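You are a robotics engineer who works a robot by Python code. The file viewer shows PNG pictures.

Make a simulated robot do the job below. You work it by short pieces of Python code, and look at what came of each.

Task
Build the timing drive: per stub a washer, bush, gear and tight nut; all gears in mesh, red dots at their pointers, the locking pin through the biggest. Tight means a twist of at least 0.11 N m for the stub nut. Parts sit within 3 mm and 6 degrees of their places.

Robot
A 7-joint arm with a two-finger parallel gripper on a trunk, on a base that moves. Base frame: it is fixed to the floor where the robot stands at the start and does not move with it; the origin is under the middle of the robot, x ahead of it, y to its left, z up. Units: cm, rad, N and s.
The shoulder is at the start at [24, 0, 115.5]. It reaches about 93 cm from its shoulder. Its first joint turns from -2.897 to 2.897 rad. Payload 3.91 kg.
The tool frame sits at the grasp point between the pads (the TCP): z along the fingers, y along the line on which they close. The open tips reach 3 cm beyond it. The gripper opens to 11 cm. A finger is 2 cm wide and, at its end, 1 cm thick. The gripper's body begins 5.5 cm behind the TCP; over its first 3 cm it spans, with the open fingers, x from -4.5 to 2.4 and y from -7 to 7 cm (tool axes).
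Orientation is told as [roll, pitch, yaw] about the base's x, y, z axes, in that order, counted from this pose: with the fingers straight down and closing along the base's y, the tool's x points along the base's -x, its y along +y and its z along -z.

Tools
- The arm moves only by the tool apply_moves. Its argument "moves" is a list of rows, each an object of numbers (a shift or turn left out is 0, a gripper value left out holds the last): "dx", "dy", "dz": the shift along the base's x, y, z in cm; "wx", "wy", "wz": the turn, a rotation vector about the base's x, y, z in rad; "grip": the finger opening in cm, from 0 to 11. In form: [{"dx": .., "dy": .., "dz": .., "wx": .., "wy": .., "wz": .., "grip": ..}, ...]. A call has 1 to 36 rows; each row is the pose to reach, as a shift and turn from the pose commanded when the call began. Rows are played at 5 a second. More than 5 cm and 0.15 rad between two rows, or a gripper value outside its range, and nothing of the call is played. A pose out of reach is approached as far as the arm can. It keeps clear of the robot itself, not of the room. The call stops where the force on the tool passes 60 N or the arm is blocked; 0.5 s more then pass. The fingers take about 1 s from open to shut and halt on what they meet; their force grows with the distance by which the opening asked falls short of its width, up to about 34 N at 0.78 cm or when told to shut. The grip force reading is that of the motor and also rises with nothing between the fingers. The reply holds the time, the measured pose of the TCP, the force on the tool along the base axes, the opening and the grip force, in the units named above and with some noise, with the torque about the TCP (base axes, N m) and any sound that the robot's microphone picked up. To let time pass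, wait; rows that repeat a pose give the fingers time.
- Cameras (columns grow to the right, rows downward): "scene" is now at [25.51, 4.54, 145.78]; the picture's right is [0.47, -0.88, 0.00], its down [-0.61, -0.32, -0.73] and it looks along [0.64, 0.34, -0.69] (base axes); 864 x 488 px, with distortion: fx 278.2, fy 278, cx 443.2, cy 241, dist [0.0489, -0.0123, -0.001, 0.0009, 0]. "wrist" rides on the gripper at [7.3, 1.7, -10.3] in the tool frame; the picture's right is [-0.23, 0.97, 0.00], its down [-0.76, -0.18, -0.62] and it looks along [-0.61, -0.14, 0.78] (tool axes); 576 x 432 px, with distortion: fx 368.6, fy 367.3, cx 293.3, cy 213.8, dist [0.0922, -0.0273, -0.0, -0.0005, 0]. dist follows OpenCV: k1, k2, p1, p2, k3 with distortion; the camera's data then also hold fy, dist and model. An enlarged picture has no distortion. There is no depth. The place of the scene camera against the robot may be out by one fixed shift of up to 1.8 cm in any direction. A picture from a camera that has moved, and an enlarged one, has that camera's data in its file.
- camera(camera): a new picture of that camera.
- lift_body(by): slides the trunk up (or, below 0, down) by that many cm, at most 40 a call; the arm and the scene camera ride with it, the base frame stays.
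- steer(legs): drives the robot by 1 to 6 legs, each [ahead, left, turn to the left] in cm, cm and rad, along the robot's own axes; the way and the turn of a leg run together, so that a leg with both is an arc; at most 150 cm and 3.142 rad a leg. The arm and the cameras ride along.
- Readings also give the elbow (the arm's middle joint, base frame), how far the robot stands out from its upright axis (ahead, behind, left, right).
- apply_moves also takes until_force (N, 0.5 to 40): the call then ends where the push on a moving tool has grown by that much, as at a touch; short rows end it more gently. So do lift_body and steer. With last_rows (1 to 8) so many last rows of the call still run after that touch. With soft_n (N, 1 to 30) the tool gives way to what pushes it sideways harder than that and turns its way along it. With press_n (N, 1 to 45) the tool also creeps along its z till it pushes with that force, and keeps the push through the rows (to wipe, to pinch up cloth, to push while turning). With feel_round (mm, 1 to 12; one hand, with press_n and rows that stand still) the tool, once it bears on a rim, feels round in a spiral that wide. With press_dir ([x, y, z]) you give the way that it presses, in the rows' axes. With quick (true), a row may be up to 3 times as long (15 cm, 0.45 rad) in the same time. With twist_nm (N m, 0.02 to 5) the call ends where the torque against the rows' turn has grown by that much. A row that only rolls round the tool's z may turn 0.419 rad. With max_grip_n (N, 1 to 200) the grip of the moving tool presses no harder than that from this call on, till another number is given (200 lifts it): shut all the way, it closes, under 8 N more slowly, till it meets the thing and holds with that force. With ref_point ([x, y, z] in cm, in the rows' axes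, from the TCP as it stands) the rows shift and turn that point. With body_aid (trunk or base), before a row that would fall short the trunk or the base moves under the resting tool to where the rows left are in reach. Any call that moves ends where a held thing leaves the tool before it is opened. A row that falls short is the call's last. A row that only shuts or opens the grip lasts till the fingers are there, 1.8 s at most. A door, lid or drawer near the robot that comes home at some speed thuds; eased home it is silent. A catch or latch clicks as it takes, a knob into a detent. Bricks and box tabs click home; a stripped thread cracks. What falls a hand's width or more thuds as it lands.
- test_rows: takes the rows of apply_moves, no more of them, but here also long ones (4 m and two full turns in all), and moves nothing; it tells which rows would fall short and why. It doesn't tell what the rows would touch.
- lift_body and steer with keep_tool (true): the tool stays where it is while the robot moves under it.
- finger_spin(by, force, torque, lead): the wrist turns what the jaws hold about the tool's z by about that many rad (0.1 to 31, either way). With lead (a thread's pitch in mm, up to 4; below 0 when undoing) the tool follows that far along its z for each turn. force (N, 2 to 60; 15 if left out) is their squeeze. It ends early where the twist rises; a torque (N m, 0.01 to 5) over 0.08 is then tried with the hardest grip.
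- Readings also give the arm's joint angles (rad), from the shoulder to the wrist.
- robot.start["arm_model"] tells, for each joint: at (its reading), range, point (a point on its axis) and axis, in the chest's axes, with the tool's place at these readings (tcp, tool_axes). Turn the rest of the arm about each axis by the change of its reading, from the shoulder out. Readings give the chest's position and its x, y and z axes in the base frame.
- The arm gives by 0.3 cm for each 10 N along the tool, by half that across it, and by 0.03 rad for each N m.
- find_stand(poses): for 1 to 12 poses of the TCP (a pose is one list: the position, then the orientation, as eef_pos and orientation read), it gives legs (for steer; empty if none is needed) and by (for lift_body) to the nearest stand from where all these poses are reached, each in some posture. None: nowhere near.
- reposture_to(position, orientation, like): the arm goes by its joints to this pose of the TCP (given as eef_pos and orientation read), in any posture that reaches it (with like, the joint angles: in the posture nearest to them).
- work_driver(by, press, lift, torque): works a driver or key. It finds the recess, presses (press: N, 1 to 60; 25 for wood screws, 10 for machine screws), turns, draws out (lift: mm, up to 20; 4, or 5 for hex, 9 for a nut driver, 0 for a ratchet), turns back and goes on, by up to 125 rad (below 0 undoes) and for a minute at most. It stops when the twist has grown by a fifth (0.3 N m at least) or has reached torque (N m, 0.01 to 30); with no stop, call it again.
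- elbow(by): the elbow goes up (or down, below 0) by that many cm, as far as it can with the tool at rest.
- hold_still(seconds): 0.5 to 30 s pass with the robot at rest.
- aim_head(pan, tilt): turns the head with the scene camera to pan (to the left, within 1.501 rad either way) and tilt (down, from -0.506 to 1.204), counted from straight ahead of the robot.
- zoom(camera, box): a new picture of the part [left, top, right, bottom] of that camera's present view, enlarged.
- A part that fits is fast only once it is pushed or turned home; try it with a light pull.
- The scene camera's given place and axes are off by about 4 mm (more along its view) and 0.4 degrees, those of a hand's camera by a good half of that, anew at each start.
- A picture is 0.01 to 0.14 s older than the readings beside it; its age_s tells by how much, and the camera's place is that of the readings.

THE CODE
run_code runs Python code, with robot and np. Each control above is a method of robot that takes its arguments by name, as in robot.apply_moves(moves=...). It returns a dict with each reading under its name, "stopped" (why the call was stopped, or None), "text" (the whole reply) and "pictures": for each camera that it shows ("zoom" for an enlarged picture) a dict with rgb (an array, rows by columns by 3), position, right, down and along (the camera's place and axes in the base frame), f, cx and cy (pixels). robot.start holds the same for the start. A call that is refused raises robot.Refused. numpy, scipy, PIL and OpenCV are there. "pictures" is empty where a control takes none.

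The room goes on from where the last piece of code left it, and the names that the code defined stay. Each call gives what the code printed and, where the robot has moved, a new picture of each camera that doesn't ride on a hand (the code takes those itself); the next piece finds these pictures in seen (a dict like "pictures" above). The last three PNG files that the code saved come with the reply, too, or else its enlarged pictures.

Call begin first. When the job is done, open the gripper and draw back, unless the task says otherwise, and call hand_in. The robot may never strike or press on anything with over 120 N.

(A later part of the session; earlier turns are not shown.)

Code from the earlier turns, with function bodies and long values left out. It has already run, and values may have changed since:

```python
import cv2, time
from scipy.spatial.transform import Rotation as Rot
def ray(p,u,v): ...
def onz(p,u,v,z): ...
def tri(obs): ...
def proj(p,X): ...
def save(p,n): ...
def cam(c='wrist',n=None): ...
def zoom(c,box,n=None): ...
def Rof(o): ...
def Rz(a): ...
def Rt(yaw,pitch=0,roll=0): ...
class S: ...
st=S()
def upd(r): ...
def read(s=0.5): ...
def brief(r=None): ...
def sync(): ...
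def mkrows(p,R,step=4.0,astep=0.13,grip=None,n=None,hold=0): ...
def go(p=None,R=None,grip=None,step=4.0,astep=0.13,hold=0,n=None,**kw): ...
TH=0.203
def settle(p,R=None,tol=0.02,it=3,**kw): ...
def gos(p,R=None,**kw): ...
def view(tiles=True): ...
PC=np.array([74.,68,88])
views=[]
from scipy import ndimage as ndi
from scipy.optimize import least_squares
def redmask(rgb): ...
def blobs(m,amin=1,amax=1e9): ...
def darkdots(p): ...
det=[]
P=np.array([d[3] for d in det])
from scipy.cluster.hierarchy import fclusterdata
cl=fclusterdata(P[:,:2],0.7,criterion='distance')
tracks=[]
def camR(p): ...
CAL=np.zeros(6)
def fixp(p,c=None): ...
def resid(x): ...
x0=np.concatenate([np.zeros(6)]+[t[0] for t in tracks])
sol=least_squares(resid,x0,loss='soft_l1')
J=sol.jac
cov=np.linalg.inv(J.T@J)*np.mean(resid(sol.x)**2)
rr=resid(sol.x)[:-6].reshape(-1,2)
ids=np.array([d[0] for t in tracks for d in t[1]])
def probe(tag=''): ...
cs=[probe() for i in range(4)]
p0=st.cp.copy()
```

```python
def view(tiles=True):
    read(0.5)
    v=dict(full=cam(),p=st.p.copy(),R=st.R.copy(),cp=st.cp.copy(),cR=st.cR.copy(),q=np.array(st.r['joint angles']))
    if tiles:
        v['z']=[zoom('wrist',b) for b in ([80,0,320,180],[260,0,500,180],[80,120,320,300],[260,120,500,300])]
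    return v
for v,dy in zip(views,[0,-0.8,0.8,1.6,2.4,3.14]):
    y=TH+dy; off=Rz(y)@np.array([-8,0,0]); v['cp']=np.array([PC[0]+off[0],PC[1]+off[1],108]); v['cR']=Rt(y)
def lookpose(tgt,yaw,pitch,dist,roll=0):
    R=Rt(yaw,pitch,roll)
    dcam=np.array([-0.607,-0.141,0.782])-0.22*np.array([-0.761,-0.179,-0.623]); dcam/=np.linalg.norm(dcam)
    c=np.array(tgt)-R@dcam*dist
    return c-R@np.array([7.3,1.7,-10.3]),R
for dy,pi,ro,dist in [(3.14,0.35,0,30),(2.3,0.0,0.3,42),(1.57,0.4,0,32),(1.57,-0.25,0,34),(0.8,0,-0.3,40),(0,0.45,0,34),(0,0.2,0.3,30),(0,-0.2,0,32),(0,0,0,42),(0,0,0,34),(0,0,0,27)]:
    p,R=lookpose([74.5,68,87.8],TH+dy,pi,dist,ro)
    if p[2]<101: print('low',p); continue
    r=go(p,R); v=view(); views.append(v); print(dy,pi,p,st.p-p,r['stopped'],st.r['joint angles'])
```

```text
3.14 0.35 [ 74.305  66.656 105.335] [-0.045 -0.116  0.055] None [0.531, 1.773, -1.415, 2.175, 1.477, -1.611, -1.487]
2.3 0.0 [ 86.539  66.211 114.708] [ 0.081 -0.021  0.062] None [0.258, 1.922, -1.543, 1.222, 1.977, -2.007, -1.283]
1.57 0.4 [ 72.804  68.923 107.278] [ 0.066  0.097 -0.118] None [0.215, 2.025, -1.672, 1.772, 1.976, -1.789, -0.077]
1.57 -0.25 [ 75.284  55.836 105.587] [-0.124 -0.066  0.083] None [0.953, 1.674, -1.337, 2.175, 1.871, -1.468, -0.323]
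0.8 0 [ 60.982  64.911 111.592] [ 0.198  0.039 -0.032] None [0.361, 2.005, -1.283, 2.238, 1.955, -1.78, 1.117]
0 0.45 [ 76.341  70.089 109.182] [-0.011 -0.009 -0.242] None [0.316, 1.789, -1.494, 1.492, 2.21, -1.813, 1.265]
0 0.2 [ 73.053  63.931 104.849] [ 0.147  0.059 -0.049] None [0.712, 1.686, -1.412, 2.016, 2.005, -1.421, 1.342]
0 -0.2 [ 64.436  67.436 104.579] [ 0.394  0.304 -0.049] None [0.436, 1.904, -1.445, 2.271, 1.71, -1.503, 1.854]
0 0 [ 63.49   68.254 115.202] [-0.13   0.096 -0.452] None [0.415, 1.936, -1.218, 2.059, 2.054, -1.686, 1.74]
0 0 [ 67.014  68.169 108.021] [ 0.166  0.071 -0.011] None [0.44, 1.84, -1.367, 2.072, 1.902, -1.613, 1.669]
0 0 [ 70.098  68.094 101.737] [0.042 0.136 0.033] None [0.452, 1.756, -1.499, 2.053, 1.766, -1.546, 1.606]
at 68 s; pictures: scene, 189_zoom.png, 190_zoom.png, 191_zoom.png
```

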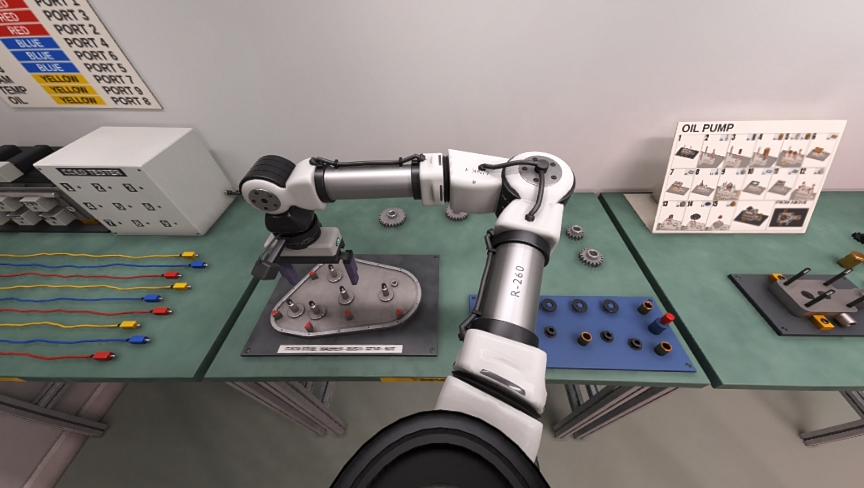

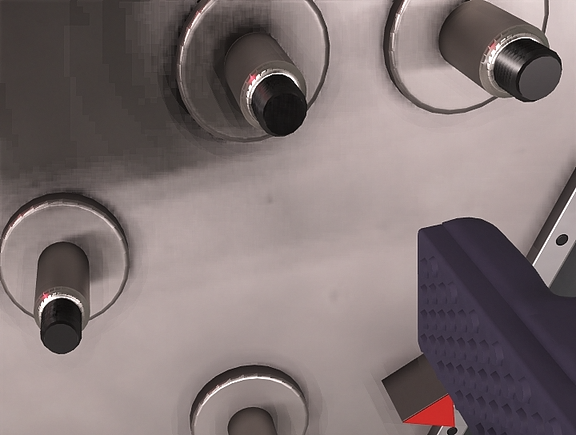

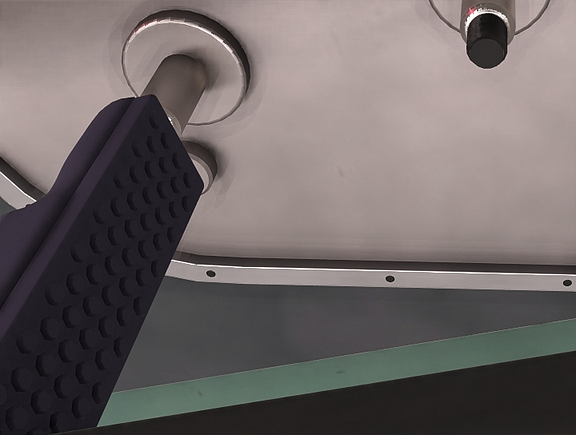

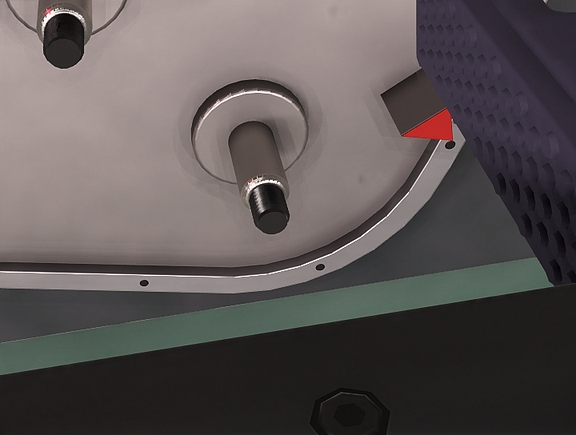

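```python
def orth(M):
    U,_,Vt=np.linalg.svd(M); return U@Vt
Mn_t=np.mean([v['R'].T@(v['full']['position']-v['p']) for v in views]+[],0)
Mn_R=orth(np.mean([v['R'].T@camR(v['full']) for v in views],0)); print(Mn_t,Mn_R.T)
def darkdots(p):
    g=cv2.cvtColor(p['rgb'],cv2.COLOR_RGB2GRAY).astype(float)
    bg=cv2.morphologyEx(g,cv2.MORPH_CLOSE,cv2.getStructuringElement(cv2.MORPH_ELLIPSE,(17,17)))
    m=(g<0.62*bg)&(bg>85)
    out=[]
    for b in blobs(m,8,170):
        h,w=b['m'].shape
        if max(h,w)>17 or b['a']<0.6*h*w or max(h,w)>2.0*min(h,w): continue
        s=b['s']; s2=(slice(max(0,s[0].start-1),s[0].stop+1),slice(max(0,s[1].start-1),s[1].stop+1))
        wgt=np.clip(0.85-g[s2]/bg[s2],0,None); yy,xx=np.mgrid[0:wgt.shape[0],0:wgt.shape[1]]
        out.append(((wgt*xx).sum()/wgt.sum()+s2[1].start,(wgt*yy).sum()/wgt.sum()+s2[0].start))
    return out
def redtris(p):
    a=p['rgb'].astype(float); rd=a[...,0]-0.5*(a[...,1]+a[...,2])
    out=[]
    for b in blobs(redmask(p['rgb']),150):
        s=b['s']; y0,x0=max(0,s[0].start-4),max(0,s[1].start-4)
        sub=rd[y0:s[0].stop+4,x0:s[1].stop+4]; big=cv2.resize(sub,None,fx=4,fy=4,interpolation=cv2.INTER_LINEAR)
        lev=np.median(rd[s][b['m']]); m=(big>(lev+8)/2).astype(np.uint8)
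        c=max(cv2.findContours(m,cv2.RETR_EXTERNAL,cv2.CHAIN_APPROX_NONE)[0],key=len).astype(np.float32)
        ar,t=cv2.minEnclosingTriangle(c); t=t[:,0]; c=c[:,0]
        if cv2.contourArea(c)<0.88*ar: continue
        L=[]
        for i in range(3):
            a0,a1=t[i],t[(i+1)%3]; d=(a1-a0); ln=np.linalg.norm(d); d=d/ln; s_=(c-a0)@d/ln; e=(c-a0)@np.array([-d[1],d[0]])
            pts=c[(s_>0.2)&(s_<0.8)&(abs(e)<6)]; mu=pts.mean(0); nrm=np.linalg.svd(pts-mu)[2][1]
            if nrm@(mu-t.mean(0))<0: nrm=-nrm
            L.append((nrm,nrm@mu+0.5))
        for i in range(3):
            x=np.linalg.solve(np.array([L[i][0],L[(i+1)%3][0]]),np.array([L[i][1],L[(i+1)%3][1]]))
            out.append(((x[0]+0.5)/4-0.5+x0,(x[1]+0.5)/4-0.5+y0))
    return out
det=[]
for i,v in enumerate(views):
    for z in v['z']:
        for d in darkdots(z): det.append((i,z,d,onz(z,*d,87.85),0))
        for d in redtris(z): det.append((i,z,d,onz(z,*d,89.5),1))
tracks=[]
for typ,th in((0,0.7),(1,0.75)):
    dd=[d for d in det if d[4]==typ]; P=np.array([d[3] for d in dd])
    cl=fclusterdata(P[:,:2],th,criterion='distance',method='average')
    for c in sorted(set(cl)):
        ds=[d for d,k in zip(dd,cl) if k==c]; nv=len(set(d[0] for d in ds))
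        if nv>=4:
            x,res=tri([(d[1],*d[2]) for d in ds]); print(typ,nv,len(ds),x,max(res)); tracks.append((x,ds))
```

```text
[  7.331   1.69  -10.283] [[-0.227  0.974 -0.001]
 [-0.761 -0.178 -0.623]
 [-0.607 -0.141  0.782]]
0 5 9 [74.448 50.412 87.972] 0.199
0 7 7 [69.113 53.602 87.886] 0.303
0 14 16 [66.732 59.553 88.054] 0.347
0 8 12 [62.851 71.694 88.058] 0.402
0 14 18 [64.781 65.595 88.068] 0.472
0 16 20 [84.134 63.843 87.987] 0.385
0 15 23 [84.523 70.193 88.054] 0.328
0 4 4 [80.422 52.115 88.085] 0.202
0 12 14 [83.605 57.464 88.015] 0.361
0 8 10 [62.703 78.135 88.023] 0.461
0 8 10 [66.508 82.57  87.968] 0.373
0 11 15 [72.729 81.653 87.977] 0.457
0 15 20 [78.882 79.966 87.943] 0.395
0 15 19 [83.994 76.488 87.995] 0.418
1 8 10 [65.968 80.01  89.863] 0.389
1 8 10 [64.64  80.828 89.793] 0.389
1 8 10 [65.615 81.546 89.818] 0.377
1 17 24 [77.263 77.516 89.86 ] 0.416
1 17 24 [77.457 79.084 89.859] 0.42
1 17 24 [76.262 78.74  89.859] 0.421
1 6 6 [71.426 54.251 89.734] 0.276
1 6 6 [69.961 53.622 89.735] 0.279
1 6 6 [70.856 52.755 89.727] 0.277
1 11 13 [64.825 72.189 89.794] 0.68
1 11 13 [63.579 71.295 89.861] 0.42
1 11 13 [63.346 72.509 89.851] 0.434
1 17 22 [69.09  65.414 89.85 ] 0.359
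1 17 22 [68.204 64.105 89.851] 0.345
1 17 22 [67.534 65.151 89.858] 0.356
at 68 s; pictures: none, as the robot has not moved
```

```python
NV=len(views)
OB=[]
for k,(x0,ds) in enumerate(tracks):
    for d in ds:
        z=d[1]; 
        assert np.allclose(z['along'],views[d[0]]['full']['along'],atol=2e-3)
        OB.append((d[0],k,(d[2][0]-z['cx'])/z['f'],(d[2][1]-z['cy'])/z['f']))
OB=np.array(OB); iv=OB[:,0].astype(int); ik=OB[:,1].astype(int)
def unpack(x):
    c=x[:6]; V=x[6:6+6*NV].reshape(NV,6); X=x[6+6*NV:].reshape(-1,3)
    Mt=Mn_t+c[:3]; MR=Mn_R@Rot.from_rotvec(c[3:6]).as_matrix()
    P=np.array([v['p'] for v in views])+V[:,:3]; Rs=Rot.from_rotvec(V[:,3:]).as_matrix()@np.array([v['R'] for v in views])
    return Mt,MR,P,Rs,X,V,c
def resid(x,parts=False):
    Mt,MR,P,Rs,X,V,c=unpack(x)
    C=P+Rs@Mt; RC=Rs@MR
    d=np.einsum('nji,nj->ni',RC[iv],X[ik]-C[iv])
    e=(d[:,:2]/d[:,2:]-OB[:,2:])*906.5
    Cn=P+Rs@Mn_t; ec=Cn-np.array([v['full']['position'] for v in views])
    er=Rot.from_matrix((Rs@Mn_R)@np.array([orth(camR(v['full'])).T for v in views])).as_rotvec()
    if parts: return e,ec,er
    return np.concatenate([e.ravel()/0.25,V[:,:3].ravel()/0.1,V[:,3:].ravel()/0.001,ec.ravel()/0.1,er.ravel()/0.001,c[:3]/0.25,c[3:]/0.005])
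x0=np.concatenate([np.zeros(6+6*NV)]+[t[0] for t in tracks])
sol=least_squares(resid,x0,loss='soft_l1',x_scale='jac')
Mt,MR,P,Rs,XP,V,c=unpack(sol.x); e,ec,er=resid(sol.x,True)
print('cal',c,'rms px',np.sqrt(np.mean(e**2)),np.median(abs(e)))
cov=np.linalg.inv(sol.jac.T@sol.jac); print('sd',np.sqrt(np.diag(cov))[:6]*10)
for i,v in enumerate(views):
    print(i,'true-cmd',P[i]-v['cp'],Rot.from_matrix(Rs[i]@v['cR'].T).as_rotvec()*1000,'true-read',V[i,:3],V[i,3:]*1000,'cam',ec[i])
print(XP)
```

```text
cal [-0.286  0.191  0.301 -0.004 -0.001 -0.001] rms px 1.3673621718287496 0.06340600804658426
sd [0.753 0.319 1.75  0.003 0.007 0.009]
0 true-cmd [ 0.207  0.062 -0.014] [-0.496  0.149 -0.875] true-read [-0.008  0.009 -0.064] [ 1.664 -0.428 -0.876] cam [ 0.062 -0.002 -0.01 ]
1 true-cmd [0.038 0.066 0.134] [-0.417 -3.023 -1.404] true-read [-0.058 -0.087 -0.096] [ 0.445  0.019 -0.404] cam [ 0.086 -0.077 -0.091]
2 true-cmd [ 0.031  0.13  -0.097] [4.422 0.299 0.332] true-read [-0.011 -0.045  0.073] [-0.257 -1.461 -0.677] cam [0.166 0.026 0.054]
3 true-cmd [ 0.016 -0.085 -0.081] [2.987 1.415 1.745] true-read [0.047 0.08  0.079] [-0.673 -0.482 -0.257] cam [ 0.028 -0.134 -0.021]
4 true-cmd [ 0.17  -0.036  0.004] [-3.036  4.721  1.214] true-read [-0.033  0.101 -0.086] [ 1.091 -0.07  -0.794] cam [ 0.008 -0.012  0.007]
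5 true-cmd [ 0.056  0.019 -0.107] [1.109 3.015 0.827] true-read [-0.056 -0.001 -0.017] [-0.048 -1.305  0.645] cam [-0.024 -0.065 -0.087]
6 true-cmd [-0.066 -0.093  0.109] [2.397 1.085 0.506] true-read [-0.022  0.023  0.054] [-0.164 -0.459 -2.707] cam [ 0.043  0.062 -0.089]
7 true-cmd [ 0.021 -0.03   0.023] [-4.034 -0.443 -1.649] true-read [-0.06  -0.009 -0.04 ] [ 0.163  0.174 -0.645] cam [ 0.015 -0.004  0.059]
8 true-cmd [ 0.066 -0.002 -0.079] [ 2.245  3.198 -1.51 ] true-read [ 0.001 -0.099  0.04 ] [-0.139 -0.112  0.654] cam [-0.038 -0.036 -0.027]
9 true-cmd [-0.106 -0.108  0.004] [-2.423  0.906  2.109] true-read [ 0.018 -0.042 -0.079] [-0.072 -0.59  -0.384] cam [ 0.058 -0.021 -0.086]
10 true-cmd [0.096 0.076 0.004] [ 2.294  0.278 -1.944] true-read [-0.102  0.037  0.036] [0.071 0.513 1.055] cam [-0.003 -0.027  0.074]
11 true-cmd [ 0.039  0.017 -0.296] [-0.01  -3.348 -0.593] true-read [ 0.049  0.025 -0.054] [-1.699  0.39   0.837] cam [-0.087 -0.027  0.055]
12 true-cmd [ 0.141  0.085 -0.054] [-3.701 -1.115  0.772] true-read [-0.006  0.026 -0.005] [ 0.139 -0.324 -1.022] cam [0.011 0.075 0.032]
13 true-cmd [ 0.311  0.271 -0.081] [ 1.713 -0.976 -1.18 ] true-read [-0.083 -0.034 -0.032] [-0.209 -1.37   0.422] cam [-0.031 -0.083  0.07 ]
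14 true-cmd [-0.108  0.067 -0.295] [ 3.852 -3.826 -1.657] true-read [ 0.022 -0.029  0.157] [-0.091  0.47   1.336] cam [0.032 0.151 0.042]
15 true-cmd [ 0.1    0.17  -0.031] [ 1.879 -1.003 -1.777] true-read [-0.066  0.099 -0.02 ] [ 0.698 -0.225  1.222] cam [0.033 0.021 0.046]
16 true-cmd [0.093 0.227 0.033] [ 2.063 -1.413 -1.52 ] true-read [0.052 0.091 0.   ] [0.682 0.344 1.48 ] cam [-0.014  0.049  0.023]
[[74.539 51.033 88.413]
 [69.282 54.077 88.408]
 [66.881 59.811 88.411]
 [62.927 71.662 88.421]
 [64.886 65.734 88.411]
 [83.909 64.07  88.413]
 [84.29  70.31  88.411]
 [80.407 52.6   88.426]
 [83.48  57.834 88.417]
 [62.778 77.917 88.407]
 [66.555 82.343 88.399]
 [72.67  81.326 88.405]
 [78.732 79.793 88.406]
 [83.723 76.425 88.412]
 [65.983 79.828 90.215]
 [64.663 80.621 90.203]
 [65.646 81.33  90.231]
 [77.157 77.441 90.233]
 [77.343 78.973 90.237]
 [76.176 78.634 90.236]
 [71.524 54.694 90.236]
 [70.098 54.08  90.232]
 [70.975 53.234 90.229]
 [64.989 72.074 90.233]
 [63.717 71.2   90.229]
 [63.484 72.395 90.23 ]
 [69.167 65.55  90.234]
 [68.304 64.27  90.228]
 [67.647 65.292 90.237]]
at 68 s; pictures: none, as the robot has not moved
```

```python
def setpose(p,C,RC):
    q=dict(p); q['position']=np.array(C); q['right'],q['down'],q['along']=np.array(RC).T; return q
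for i,v in enumerate(views):
    C=P[i]+Rs[i]@Mt; RC=Rs[i]@MR
    v['zc']=[setpose(z,C,RC) for z in v['z']]; v['fc']=setpose(v['full'],C,RC)
def gray(p):
    if 'g' not in p: p['g']=cv2.GaussianBlur(p['rgb'].astype(np.float32),(0,0),0.8)
    return p['g']
def samp(img,uv):
    uv=np.asarray(uv,np.float32); sh=uv.shape[:-1]; u=uv.reshape(-1,2)
    out=np.stack([ndi.map_coordinates(img[...,k],[u[:,1],u[:,0]],order=1,mode='nearest') for k in range(img.shape[2])],-1)
    return out.reshape(sh+(img.shape[2],))
def circ(c,r,ang,ax=None):
    u=np.stack([np.cos(ang),np.sin(ang),0*ang],-1)
    if ax is not None: u=u@ax.T
    return np.array(c)+r*u
def edgepts(p,c,r,w,n=72,angs=None,ax=None,thr=6,sign=0):
    ang=np.linspace(0,2*np.pi,n,endpoint=False) if angs is None else np.asarray(angs)
    uv=proj(p,circ(c,r,ang,ax)); uv2=proj(p,circ(c,r,ang+0.01,ax)); t=uv2-uv; t/=np.linalg.norm(t,axis=1)[:,None]
    nr=np.stack([t[:,1],-t[:,0]],1); cc=proj(p,c)[0]; nr*=np.sign(((uv-cc)*nr).sum(1))[:,None]
    sc=p['f']/np.linalg.norm(np.array(c)-p['position']); W=max(2.0,w*sc)
    s=np.arange(-W-1,W+1.01,0.25); pts=uv[:,None]+s[None,:,None]*nr[:,None]
    H,Wd=p['rgb'].shape[:2]; ok=(pts[...,0].min(1)>1)&(pts[...,0].max(1)<Wd-2)&(pts[...,1].min(1)>1)&(pts[...,1].max(1)<H-2)
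    I=samp(gray(p),pts); D=(I[:,4:]-I[:,:-4]); G=np.linalg.norm(D,axis=2)/1.732; ss=s[2:-2]
    if sign: G=G*(np.sign(D.sum(2))==sign)
    out=[]
    for i in np.nonzero(ok)[0]:
        j=np.argmax(G[i]*(1-0.3*(ss/W)**2))
        if G[i,j]<thr or j==0 or j==len(ss)-1: continue
        lo,hi=max(0,j-4),min(len(ss),j+5); ww=np.clip(G[i,lo:hi]-0.6*G[i,j],0,None); so=(ww*ss[lo:hi]).sum()/ww.sum()
        out.append(uv[i]+so*nr[i])
    return np.array(out).reshape(-1,2)
def rays(p,uv):
    d=((uv[:,0]-p['cx'])/p['f'])[:,None]*np.array(p['right'])+((uv[:,1]-p['cy'])/p.get('fy',p['f']))[:,None]*np.array(p['down'])+np.array(p['along'])
    return d
def fitcircle(pics,c,r,ws=(0.15,0.08,0.04),fixz=False,fixr=False,angs=None,sign=0,ax=None,thr=6):
    x=np.array(list(c)+[r],float); free=[0,1]+([] if fixz else [2])+([] if fixr else [3])
    nz=np.array([0,0,1.]) if ax is None else ax[:,2]
    for w in ws:
        O=[];D=[]
        for p in pics:
            a=angs(p,x[:3]) if callable(angs) else angs
            e=edgepts(p,x[:3],x[3],w,angs=a,sign=sign,ax=ax,thr=thr)
            if len(e): D.append(rays(p,e)); O.append(np.tile(p['position'],(len(e),1)))
        O=np.vstack(O);D=np.vstack(D)
        def f(y):
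            xx=x.copy(); xx[free]=y
            Q=O+D*(((xx[:3]-O)@nz)/(D@nz))[:,None]
            return np.linalg.norm(Q-xx[:3],axis=1)-xx[3]
        s=least_squares(f,x[free],loss='cauchy',f_scale=w/5); x[free]=s.x
    e=f(s.x); return x,(len(e),round(float(np.median(abs(e))),4),round(float(np.mean(abs(e)<0.02)),2))
def draw(p,items,scale=1):
    im=p['rgb'].copy()
    for it in items:
        c,r=it[0],it[1]; ax=it[2] if len(it)>2 else None
        uv=proj(p,circ(c,r,np.linspace(0,2*np.pi,48,endpoint=False),ax))
        for u in uv: cv2.circle(im,(int(round(u[0])),int(round(u[1]))),1,(0,255,0),-1)
    return im
def ortho(p,c,half,res=0.02,yaw=0):
    n=int(2*half/res); a=(np.arange(n)-(n-1)/2)*res
    gx,gy=np.meshgrid(-a,-a,indexing='ij'); X=np.stack([gx,gy,0*gx],-1).reshape(-1,3)@Rz(yaw).T+np.array(c)
    uv=proj(p,X).reshape(n,n,2).astype(np.float32)
    return cv2.remap(p['rgb'],uv[...,0],uv[...,1],cv2.INTER_LINEAR)
ALLZ=[z for v in views for z in v['zc']]
F=[v['fc'] for v in views]
tops={}
for k,o in dict(A=[(0,204,170),(1,835-576,224),(2,1358-1152,92),(3,292,464-432),(4,974-576,493-432)],B=[(0,313,145),(1,879-576,149),(2,1472-1152,149),(3,326,592-432),(4,896-576,600-432),(5,1466-1152,603-432)],
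   C=[(0,377,199),(1,978-576,141),(2,1471-1152,224),(3,263,641-432),(4,803-576,601-432),(5,1391-1152,542-432)],D=[(0,381,78),(1,875-576,58),(2,1561-1152,145),(5,1415-1152,649-432)],E=[(0,457,67),(5,1360-1152,652-432),(3,376,676-432)]).items():
    x,res=tri([(F[i],u,v) for i,u,v in o]); 
    y,q=fitcircle(ALLZ,x,0.45,ws=(0.1,0.06,0.04,0.03)); tops[k]=y; print(k,x,max(res),y,q)
```

```text
A [75.618 58.991 91.491] 0.211 [75.595 58.931 91.514  0.494] (1399, 0.0148, 0.59)
B [72.978 68.019 92.136] 0.098 [72.983 68.006 92.438  0.492] (3322, 0.0087, 0.67)
C [78.284 73.543 92.037] 0.307 [78.283 73.516 92.188  0.518] (1118, 0.0279, 0.35)
D [68.058 72.666 92.019] 0.142 [68.119 72.689 92.37   0.507] (1076, 0.0159, 0.56)
E [67.584 77.634 91.824] 0.08 [67.599 77.607 91.827  0.5  ] (741, 0.033, 0.4)
at 68 s; pictures: none, as the robot has not moved
```

```python
def zoomat(X,half_cm,ref,n=None):
    uv=proj(ref,X)[0]; h=half_cm*ref['f']/np.linalg.norm(np.array(X)-ref['position']); h=max(h,36)
    u=np.clip(uv[0],h*4/3,576-h*4/3); v=np.clip(uv[1],h,432-h)
    z=zoom('wrist',[u-h*4/3,v-h,u+h*4/3,v+h]); z=setpose(z,ref['position'],camR(ref))
    if n: save(z,n)
    return z
ref=views[-1]['fc']
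za=zoomat([72.98,68.0,90.2],2.7,ref); zb=zoomat([78.28,73.5,90.2],2.7,ref)
save(np.hstack([za['rgb'],zb['rgb']]),'a.png')
for i in (6,11,8):
    save(np.vstack([np.hstack([z['rgb'] for z in views[i]['z'][:2]]),np.hstack([z['rgb'] for z in views[i]['z'][2:]])]),'v%d.png'%i) if i!=8 else None
```

```text
at 68 s; pictures: a.png, v6.png, v11.png
```

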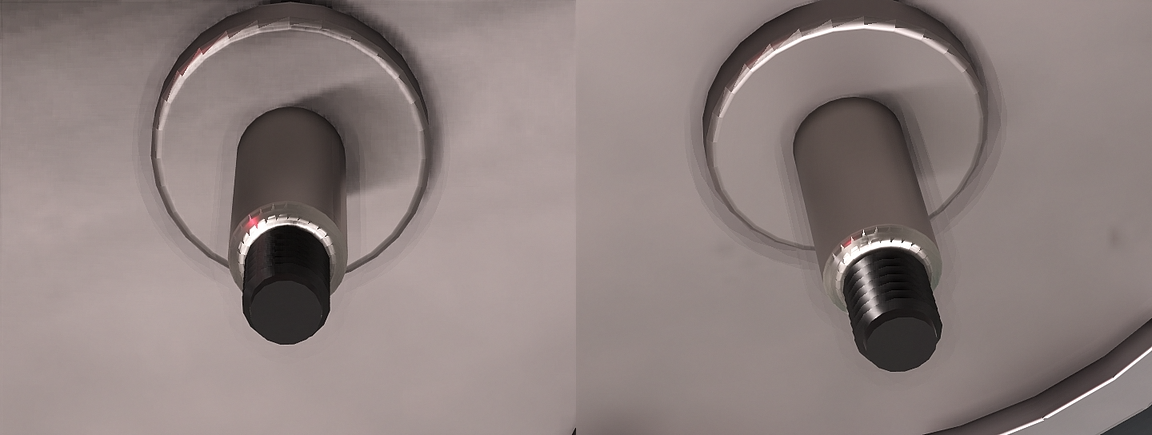

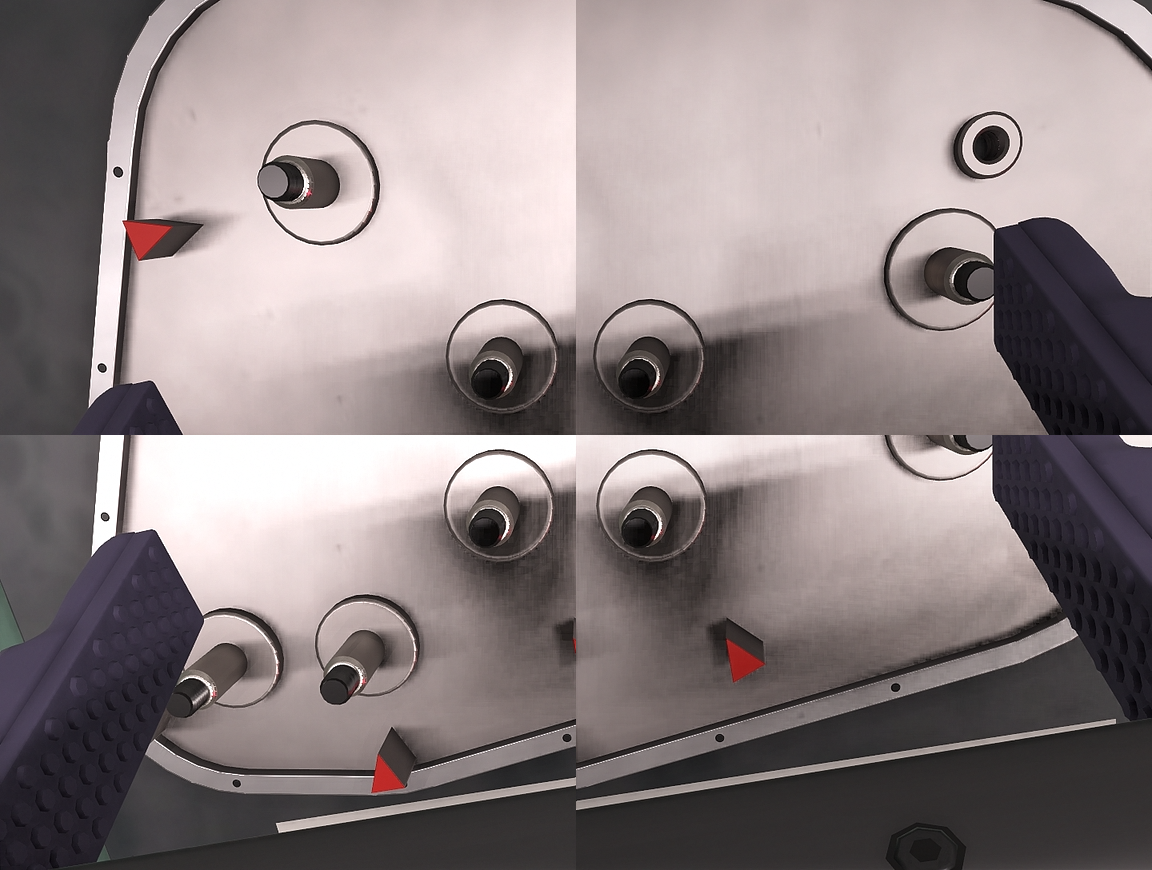

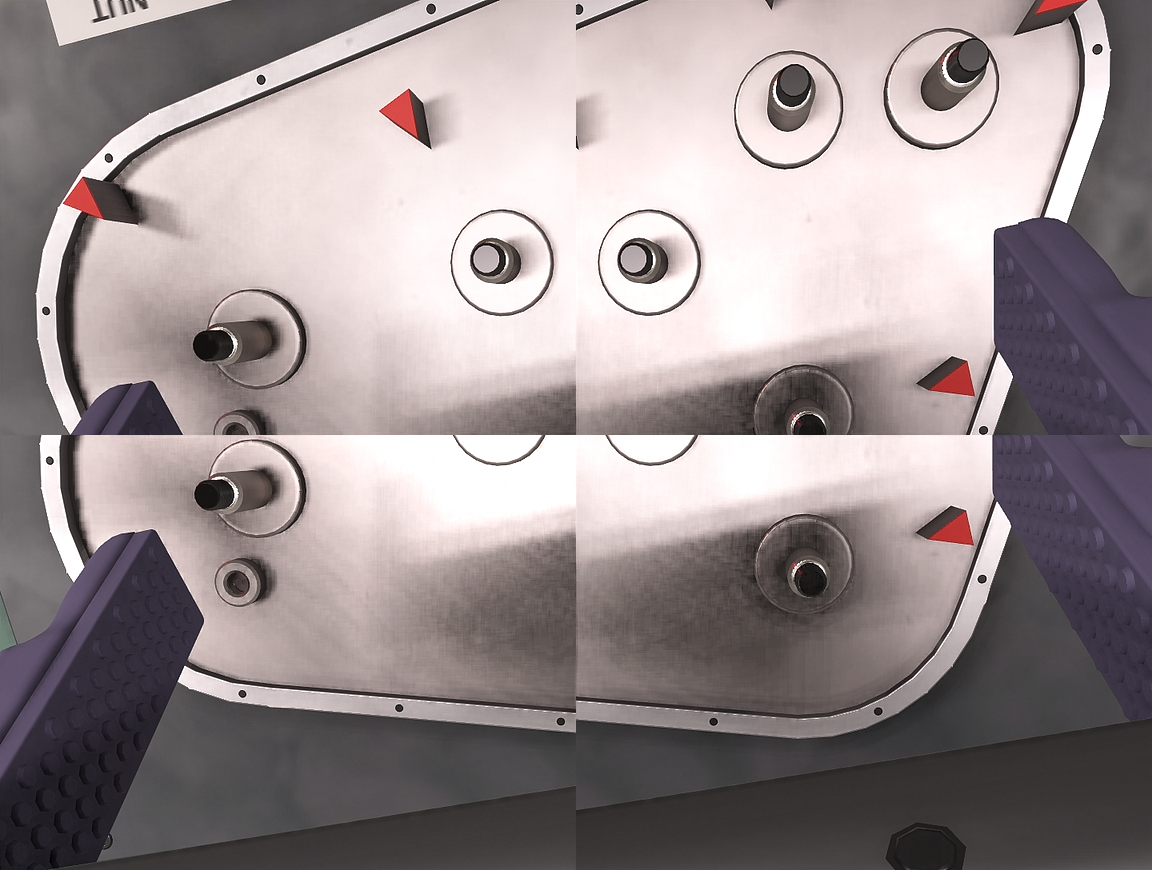

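```python
def far(half=1.3,n=40,off=0):
    def f(p,c):
        d=np.array(c)[:2]-p['position'][:2]; return np.arctan2(d[1],d[0])+off+np.linspace(-half,half,n)
    return f
def near(half=1.3,n=40): return far(half,n,np.pi)
ST={}
for k in 'ABCDE':
    y,q=fitcircle(ALLZ,[tops[k][0],tops[k][1],92.3],0.48,ws=(0.15,0.1,0.06,0.04,0.03),angs=far(1.3),sign=1)
    b,qb=fitcircle(ALLZ,[y[0],y[1],88.3],1.8,ws=(0.2,0.1,0.06,0.04),angs=far(1.4),sign=1)
    b2,qb2=fitcircle(ALLZ,[y[0],y[1],88.0],1.8,ws=(0.2,0.1,0.06,0.04),angs=near(1.2),sign=1)
    s2,qs=fitcircle(ALLZ,[y[0],y[1],88.3],0.68,ws=(0.2,0.1,0.06,0.04),angs=near(1.2),sign=1)
    print(k,'top',y,q,'\n  boss',b,qb,'\n  foot',b2,qb2,'\n  shaft',s2,qs); ST[k]=(y[:2]+b[:2])/2
x=onz(views[6]['zc'][1],989-576,145,88.5); print(x)
print(fitcircle(ALLZ,x,0.9,ws=(0.2,0.1,0.06,0.04),angs=far(1.4),sign=1))
print(fitcircle(ALLZ,x,0.5,ws=(0.15,0.1,0.06,0.04),angs=near(1.4),sign=1))
for a in 'ABCDE':
    print(a,[round(float(np.linalg.norm(ST[a]-ST[b])),3) for b in 'ABCDE'])
```

```text
A top [75.598 58.932 92.526  0.466] (780, 0.008, 0.8) 
  boss [75.597 58.924 88.449  1.791] (775, 0.005, 0.92) 
  foot [75.598 58.93  87.931  1.791] (940, 0.0038, 0.98) 
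  shaft [75.599 58.932 88.53   0.697] (842, 0.003, 0.91)
B top [72.979 68.008 92.513  0.468] (2375, 0.0084, 0.84) 
  boss [72.978 68.004 88.44   1.794] (1874, 0.005, 0.9) 
  foot [72.98  68.007 87.934  1.794] (1575, 0.0032, 0.99) 
  shaft [72.98  68.009 88.529  0.697] (1888, 0.0028, 0.97)
C top [78.29  73.518 92.638  0.403] (894, 0.0048, 0.81) 
  boss [78.287 73.515 88.448  1.791] (770, 0.0059, 0.86) 
  foot [78.286 73.518 87.925  1.79 ] (1364, 0.0039, 0.99) 
  shaft [78.287 73.52  88.524  0.695] (1115, 0.0028, 0.99)
D top [68.111 72.681 92.565  0.456] (817, 0.01, 0.78) 
  boss [68.117 72.688 88.45   1.788] (740, 0.0054, 0.89) 
  foot [68.12  72.689 87.924  1.791] (980, 0.0036, 0.98) 
  shaft [68.12  72.692 88.521  0.695] (909, 0.0028, 1.0)
E top [67.596 77.614 92.643  0.398] (618, 0.0051, 0.73) 
  boss [67.592 77.61  88.461  1.785] (577, 0.0063, 0.87) 
  foot [67.596 77.612 87.921  1.789] (708, 0.0033, 0.99) 
  shaft [67.596 77.616 88.519  0.694] (735, 0.0025, 0.99)
[79.102 58.051 88.5  ]
(array([79.092, 58.061, 88.671,  0.885]), (555, 0.0058, 0.94))
(array([79.091, 58.063, 88.726,  0.516]), (693, 0.0037, 0.95))
A [0.0, 9.448, 14.835, 15.66, 20.327]
B [9.448, 0.0, 7.653, 6.749, 11.013]
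C [14.835, 7.653, 0.0, 10.208, 11.452]
D [15.66, 6.749, 10.208, 0.0, 4.955]
E [20.327, 11.013, 11.452, 4.955, 0.0]
at 68 s; pictures: none, as the robot has not moved
```

```python
ST=dict(A=np.array([75.598,58.93]),B=np.array([72.98,68.007]),C=np.array([78.287,73.518]),D=np.array([68.119,72.69]),E=np.array([67.596,77.614]))
SOCK=np.array([79.091,58.062]); ZPL=87.93; ZBOSS=88.53; ZTOP=92.64
PLATEPTS=XP.copy()
def shoulder():
    r=st.r; ax=np.array(r['chest axes']); return np.array(r['chest position'])+10*ax[0]
def travel(p,R=None,grip=None,dyaw=None,step=4.0,astep=0.13,**kw):
    # arc about the shoulder; dyaw gives the way round for big turns
    p=np.array(p,float); R=st.cR if R is None else R; s=shoulder()[:2]
    a=st.cp[:2]-s; b=p[:2]-s; ra,rb=np.linalg.norm(a),np.linalg.norm(b); ta=np.arctan2(a[1],a[0]); tb=np.arctan2(b[1],b[0])
    L=np.linalg.norm([max(ra,rb)*(tb-ta),rb-ra,p[2]-st.cp[2]])
    if dyaw is None: dyaw=0.
    w=Rot.from_matrix(Rz(-dyaw)@R@st.cR.T).as_rotvec()
    n=int(max(1,np.ceil(L/step),np.ceil((np.linalg.norm(w)+abs(dyaw))/astep)))
    way=[]
    for i in range(1,n+1):
        f=i/n; rr=ra+(rb-ra)*f; t=ta+(tb-ta)*f
        way.append((np.array([s[0]+rr*np.cos(t),s[1]+rr*np.sin(t),st.cp[2]+(p[2]-st.cp[2])*f]),Rz(dyaw*f)@Rot.from_rotvec(w*f).as_matrix()@st.cR))
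    return path(way,grip,**kw)
def path(way,grip=None,**kw):
    while way:
        rows=[];k=0
        for q,Rq in way[:36]:
            d=q-st.cp; w=Rot.from_matrix(Rq@st.cR.T).as_rotvec()
            if np.linalg.norm(w)>2.9: break
            row=dict(dx=d[0],dy=d[1],dz=d[2],wx=w[0],wy=w[1],wz=w[2])
            if grip is not None: row['grip']=grip
            rows.append({a:float(b) for a,b in row.items()}); k+=1
        r=upd(robot.apply_moves(moves=rows,**kw))
        q,Rq=way[k-1]; way=way[k:]
        if r['stopped']: sync(); print('STOP',r['stopped']); return r
        st.cp=q.copy(); st.cR=Rq.copy()
        if np.linalg.norm(st.p-q)>0.8 or np.linalg.norm(Rot.from_matrix(st.R@Rq.T).as_rotvec())>0.04: print('WARN',r['text']); sync(); r['stopped']='off'; return r
    return r
def campose(full):
    # best true camera pose from the two noisy readings
    Rc=orth(camR(full)); Rtool=orth(Rc@Mn_R.T+st.R); 
    Pt=0.5*(st.p+np.array(full['position'])-Rtool@Mn_t)
    return Pt,Rtool
def look(tiles=False):
    read(0.5); f=cam(); Pt,Rtool=campose(f); C=Pt+Rtool@Mt; RC=Rtool@MR
    v=dict(full=f,fc=setpose(f,C,RC),P=Pt,Rtool=Rtool,p=st.p.copy(),R=st.R.copy(),cp=st.cp.copy(),cR=st.cR.copy())
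    if tiles: v['zc']=[setpose(zoom('wrist',b),C,RC) for b in ([80,0,320,180],[260,0,500,180],[80,120,320,300],[260,120,500,300])]
    return v
def mosaic(ps,n,cols=2):
    ims=[p['rgb'] if isinstance(p,dict) else p for p in ps]; h=max(i.shape[0] for i in ims); w=max(i.shape[1] for i in ims)
    rows=int(np.ceil(len(ims)/cols)); M=np.zeros((rows*h,min(cols,len(ims))*w,3),np.uint8)
    for k,i in enumerate(ims): M[k//cols*h:k//cols*h+i.shape[0],k%cols*w:k%cols*w+i.shape[1]]=i
    save(M,n)
go(st.cp+[0,0,6])
tv=[]
for tgt in ([76,27,87],[78,14,87],[79,3,87]):
    p,R=lookpose(tgt,TH,0.3,33); r=travel(p,R); tv.append(look(True)); print(p,st.r['joint angles'],st.r['elbow'])
mosaic([v['fc'] for v in tv],'m.png',3)
```

```text
[ 74.848  28.371 107.49 ] [1.47, 1.827, -1.417, 2.058, 2.046, -1.824, 0.632] [53.95, 5.61, 125.5]
[ 76.848  15.371 107.49 ] [1.616, 1.845, -1.478, 1.847, 1.937, -1.871, 0.255] [48.93, 3.86, 125.75]
[ 77.848   4.371 107.49 ] [1.655, 1.876, -1.573, 1.588, 1.857, -1.862, -0.073] [47.64, 3.95, 126.37]
at 75 s; pictures: scene, m.png
```

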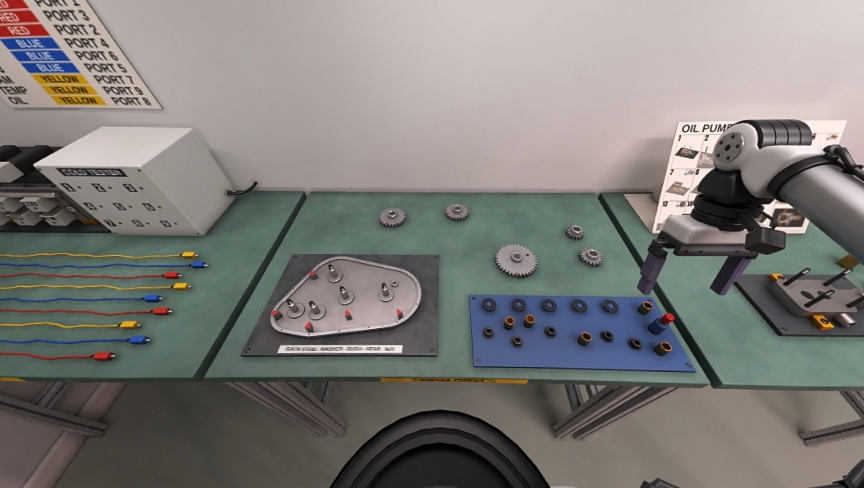

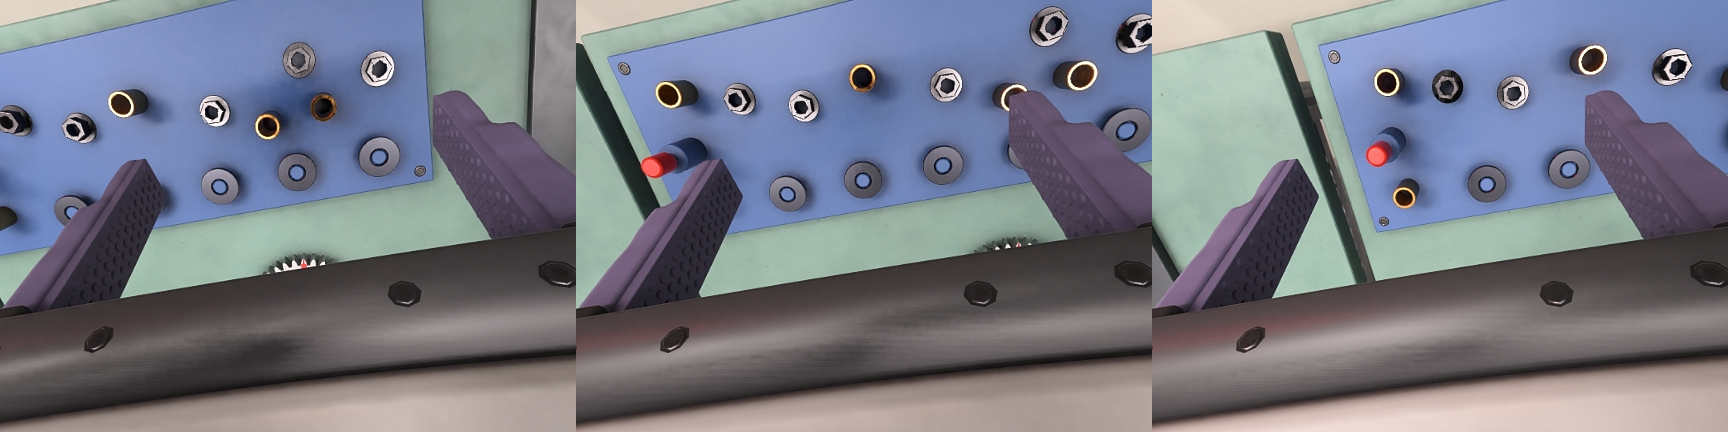

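```python
f0,f1,f2=[v['fc'] for v in tv]
print('w3',tri([(f0,220,186),(f1,943-576,165)]))
print('w4',tri([(f1,863-576,180),(f2,1569-1152,169)]))
print('w5',tri([(f0,73,210),(f1,788-576,193),(f2,1487-1152,184)]))
print('b3',tri([(f0,121,104),(f1,863-576,77),(f2,1592-1152,59)]))
print('pin',tri([(f1,654-576,166),(f2,1377-1152,156)]))
print('n3',tri([(f0,213,111),(f1,946-576,85),(f2,1675-1152,67)]))
print('screw',tri([(f1,624-576,68),(f2,1334-1152,57)]))
p,R=lookpose([79.5,8,87],TH,-0.1,26); print(p); r=go(p,R); v=look(True); tv.append(v)
mosaic(v['zc'],'m.png')
```

```text
w3 (array([80.975, 20.701, 87.752]), [0.024, 0.024])
w4 (array([82.319, 13.81 , 87.665]), [0.057, 0.057])
w5 (array([83.565,  6.923, 87.665]), [0.13, 0.094, 0.047])
b3 (array([73.828, 14.055, 89.216]), [0.055, 0.082, 0.096])
pin (array([80.054, -1.578, 92.197]), [0.003, 0.003])
n3 (array([74.575, 20.601, 87.306]), [0.018, 0.061, 0.048])
screw (array([73.277, -5.823, 86.457]), [0.043, 0.043])
[74.283  7.825 99.589]
at 77 s; pictures: scene, m.png
```

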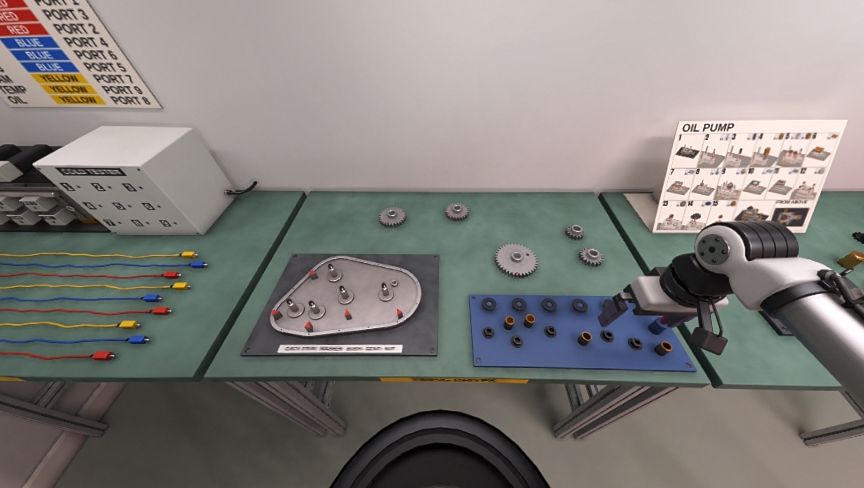

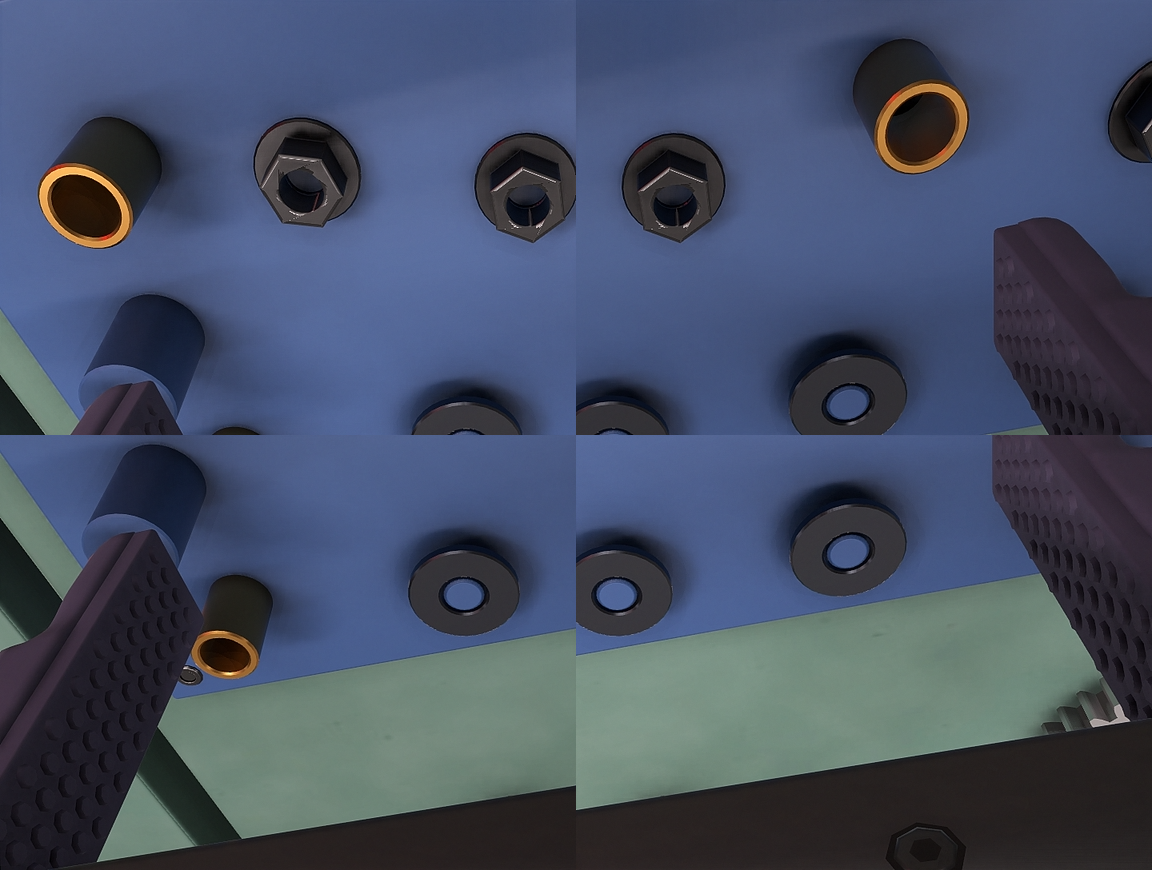

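```python
TZ=[z for v in tv for z in v['zc']]
WA=[onz(f0,379,156,87.7),onz(f0,297,172,87.7),onz(f0,220,186,87.7),np.array([82.32,13.81,87.7]),np.array([83.56,6.92,87.7])]
BU=[onz(f0,323,107,89.2),onz(f0,267,126,89.2),np.array([73.83,14.05,89.2]),onz(f2,1386-1152,82,89.2),onz(f2,1404-1152,197,89.2)]
NU=[onz(f0,379,68,87.6),onz(f0,298,60,87.6),onz(f0,213,111,87.6),onz(f2,1513-1152,92,87.6),onz(f2,1446-1152,87,87.6)]
for w in WA:
    print('W',w,fitcircle(TZ,w,1.75,ws=(0.25,0.15,0.1,0.06),angs=far(1.4)))
print('Wi',fitcircle(TZ,WA[3],0.75,ws=(0.1,0.08,0.06)))
for w in BU:
    print('B',w,fitcircle(TZ,w,1.05,ws=(0.15,0.1,0.06),angs=far(1.4)),fitcircle(TZ,w,0.8,ws=(0.1,0.06),sign=1))
print('Bfoot',fitcircle(TZ,BU[2]*[1,1,0]+[0,0,86.4],1.05,ws=(0.15,0.1,0.06),angs=near(1.4)))
for w in NU:
    print('N',w,fitcircle(TZ,w*[1,1,0]+[0,0,86.5],1.3,ws=(0.25,0.15,0.1,0.06),angs=near(1.8),sign=1))
```

```text
Python died in this piece (out of memory, or a crash in a library). The names are as they were before it; the robot is as its last call left it.
at 77 s; pictures: none, as the robot has not moved
```

```python
import gc, resource
for z in ALLZ: z.pop('g',None)
gc.collect(); print(resource.getrusage(resource.RUSAGE_SELF).ru_maxrss/1e3)
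def fitcircle(pics,c,r,ws=(0.15,0.08,0.04),fixz=False,fixr=False,angs=None,sign=0,ax=None,thr=6,lim=0.8):
    x=np.array(list(c)+[r],float); x0=x.copy(); free=[0,1]+([] if fixz else [2])+([] if fixr else [3])
    nz=np.array([0,0,1.]) if ax is None else ax[:,2]
    good=[]
    for p in pics:
        if (x[:3]-p['position'])@np.array(p['along'])<3: continue
        uv=proj(p,x[:3])[0]; m=1.2*r*p['f']/np.linalg.norm(x[:3]-p['position']); H,Wd=p['rgb'].shape[:2]
        if -m<uv[0]<Wd+m and -m<uv[1]<H+m: good.append(p)
    for w in ws:
        O=[];D=[]
        for p in good:
            a=angs(p,x[:3]) if callable(angs) else angs
            e=edgepts(p,x[:3],x[3],w,angs=a,sign=sign,ax=ax,thr=thr)
            if len(e): D.append(rays(p,e)); O.append(np.tile(p['position'],(len(e),1)))
        if not O: return x,(0,9,0)
        O=np.vstack(O);D=np.vstack(D)
        def f(y):
            xx=x.copy(); xx[free]=y
            Q=O+D*(((xx[:3]-O)@nz)/(D@nz))[:,None]
            return np.linalg.norm(Q-xx[:3],axis=1)-xx[3]
        s=least_squares(f,x[free],loss='cauchy',f_scale=w/5,bounds=(x0[free]-lim,x0[free]+lim)); x[free]=s.x
    e=f(s.x); return x,(len(e),round(float(np.median(abs(e))),4),round(float(np.mean(abs(e)<0.02)),2))
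TZ=[z for v in tv for z in v['zc']]
WA=[onz(f0,379,156,87.7),onz(f0,297,172,87.7),onz(f0,220,186,87.7),np.array([82.32,13.81,87.7]),np.array([83.56,6.92,87.7])]
BU=[onz(f0,323,107,89.2),onz(f0,267,126,89.2),np.array([73.83,14.05,89.2]),onz(f2,1386-1152,82,89.2),onz(f2,1404-1152,197,89.2)]
NU=[onz(f0,379,68,87.6),onz(f0,298,60,87.6),onz(f0,213,111,87.6),onz(f2,1513-1152,92,87.6),onz(f2,1446-1152,87,87.6)]
print(np.array(WA),np.array(BU),np.array(NU))
for v in tv:
    print('W',fitcircle(v['zc'],WA[3],1.75,ws=(0.25,0.15,0.1,0.06),fixz=True),fitcircle(v['zc'],WA[3],0.75,ws=(0.15,0.1,0.06),fixz=True))
    print('B',fitcircle(v['zc'],BU[2],1.05,ws=(0.15,0.1,0.06),fixz=True),fitcircle(v['zc'],BU[2],0.75,ws=(0.12,0.06),fixz=True,sign=1))
    print('N',fitcircle(v['zc'],NU[3]*[1,1,0]+[0,0,86.5],1.3,ws=(0.25,0.15,0.1,0.06),fixz=True,angs=near(1.8),sign=1))
```

```text
374.456
[[78.261 34.462 87.7  ]
 [79.645 27.571 87.7  ]
 [80.966 20.685 87.7  ]
 [82.32  13.81  87.7  ]
 [83.56   6.92  87.7  ]] [[74.099 29.71  89.2  ]
 [75.496 25.33  89.2  ]
 [73.83  14.05  89.2  ]
 [75.013 -1.12  89.2  ]
 [84.352 -0.302 89.2  ]] [[71.485 33.934 87.6  ]
 [70.793 27.742 87.6  ]
 [74.533 20.7   87.6  ]
 [75.947  8.737 87.6  ]
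 [75.489  3.379 87.6  ]]
W (array([82.051, 13.771, 87.7  ,  1.783]), (16, 0.0135, 0.56)) (array([82.426, 13.907, 87.7  ,  0.63 ]), (16, 0.0064, 0.94))
B (array([73.903, 13.984, 89.2  ,  0.944]), (72, 0.0015, 1.0)) (array([73.904, 13.978, 89.2  ,  0.776]), (72, 0.0017, 1.0))
N (array([75.953,  8.894, 86.5  ,  1.054]), (58, 0.0141, 0.62))
W (array([82.448, 13.796, 87.7  ,  1.666]), (214, 0.0083, 0.76)) (array([82.417, 13.794, 87.7  ,  0.779]), (217, 0.002, 1.0))
B (array([73.963, 14.064, 89.2  ,  0.967]), (144, 0.0077, 0.8)) (array([73.9  , 14.042, 89.2  ,  0.75 ]), (144, 0.0077, 0.74))
N (array([75.934,  8.783, 86.5  ,  1.073]), (39, 0.0143, 0.56))
W (array([82.331, 13.803, 87.7  ,  1.67 ]), (121, 0.0095, 0.73)) (array([82.298, 13.793, 87.7  ,  0.779]), (144, 0.0037, 1.0))
B (array([73.806, 14.053, 89.2  ,  0.945]), (72, 0.0016, 1.0)) (array([73.805, 14.054, 89.2  ,  0.777]), (72, 0.0015, 1.0))
N (array([76.063,  8.831, 86.5  ,  1.321]), (40, 0.0021, 1.0))
W (array([82.397, 13.768, 87.7  ,  1.702]), (110, 0.0061, 0.84)) (array([82.35 , 13.831, 87.7  ,  0.677]), (144, 0.0138, 0.6))
B (array([73.937, 14.05 , 89.2  ,  0.945]), (71, 0.0014, 1.0)) (array([73.899, 14.02 , 89.2  ,  0.739]), (64, 0.0088, 0.73))
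N (array([76.22 ,  8.789, 86.5  ,  1.316]), (72, 0.0023, 1.0))
at 77 s; pictures: none, as the robot has not moved
```

```python
go([80,14,104],Rt(TH))
def toolcam(p): return setpose(p,Mt,MR)   # picture with its pose in the tool frame
FT={}
for g in (9,6,3,1.5):
    go(grip=g,hold=3); read(0.5); f=toolcam(cam()); gap=st.r['finger_gap']
    zl=zoomat([0,-gap/2-0.3,2.7],1.6,f); zr=zoomat([0,gap/2+0.3,2.7],1.6,f); FT[g]=(gap,zl,zr); print(g,gap)
def marks(p,X,col=(0,255,0)):
    im=p['rgb'].copy()
    for u in proj(p,X): cv2.circle(im,(int(round(u[0])),int(round(u[1]))),2,col,-1)
    return im
for g in (9,3):
    gap,zl,zr=FT[g]
    mosaic([marks(zl,[[1,-gap/2,3],[-1,-gap/2,3]]),marks(zr,[[1,gap/2,3],[-1,gap/2,3]])],'f%d.png'%g)
```

```text
9 8.99
6 5.98
3 2.99
1.5 1.51
at 86 s; pictures: scene, f9.png, f3.png
```

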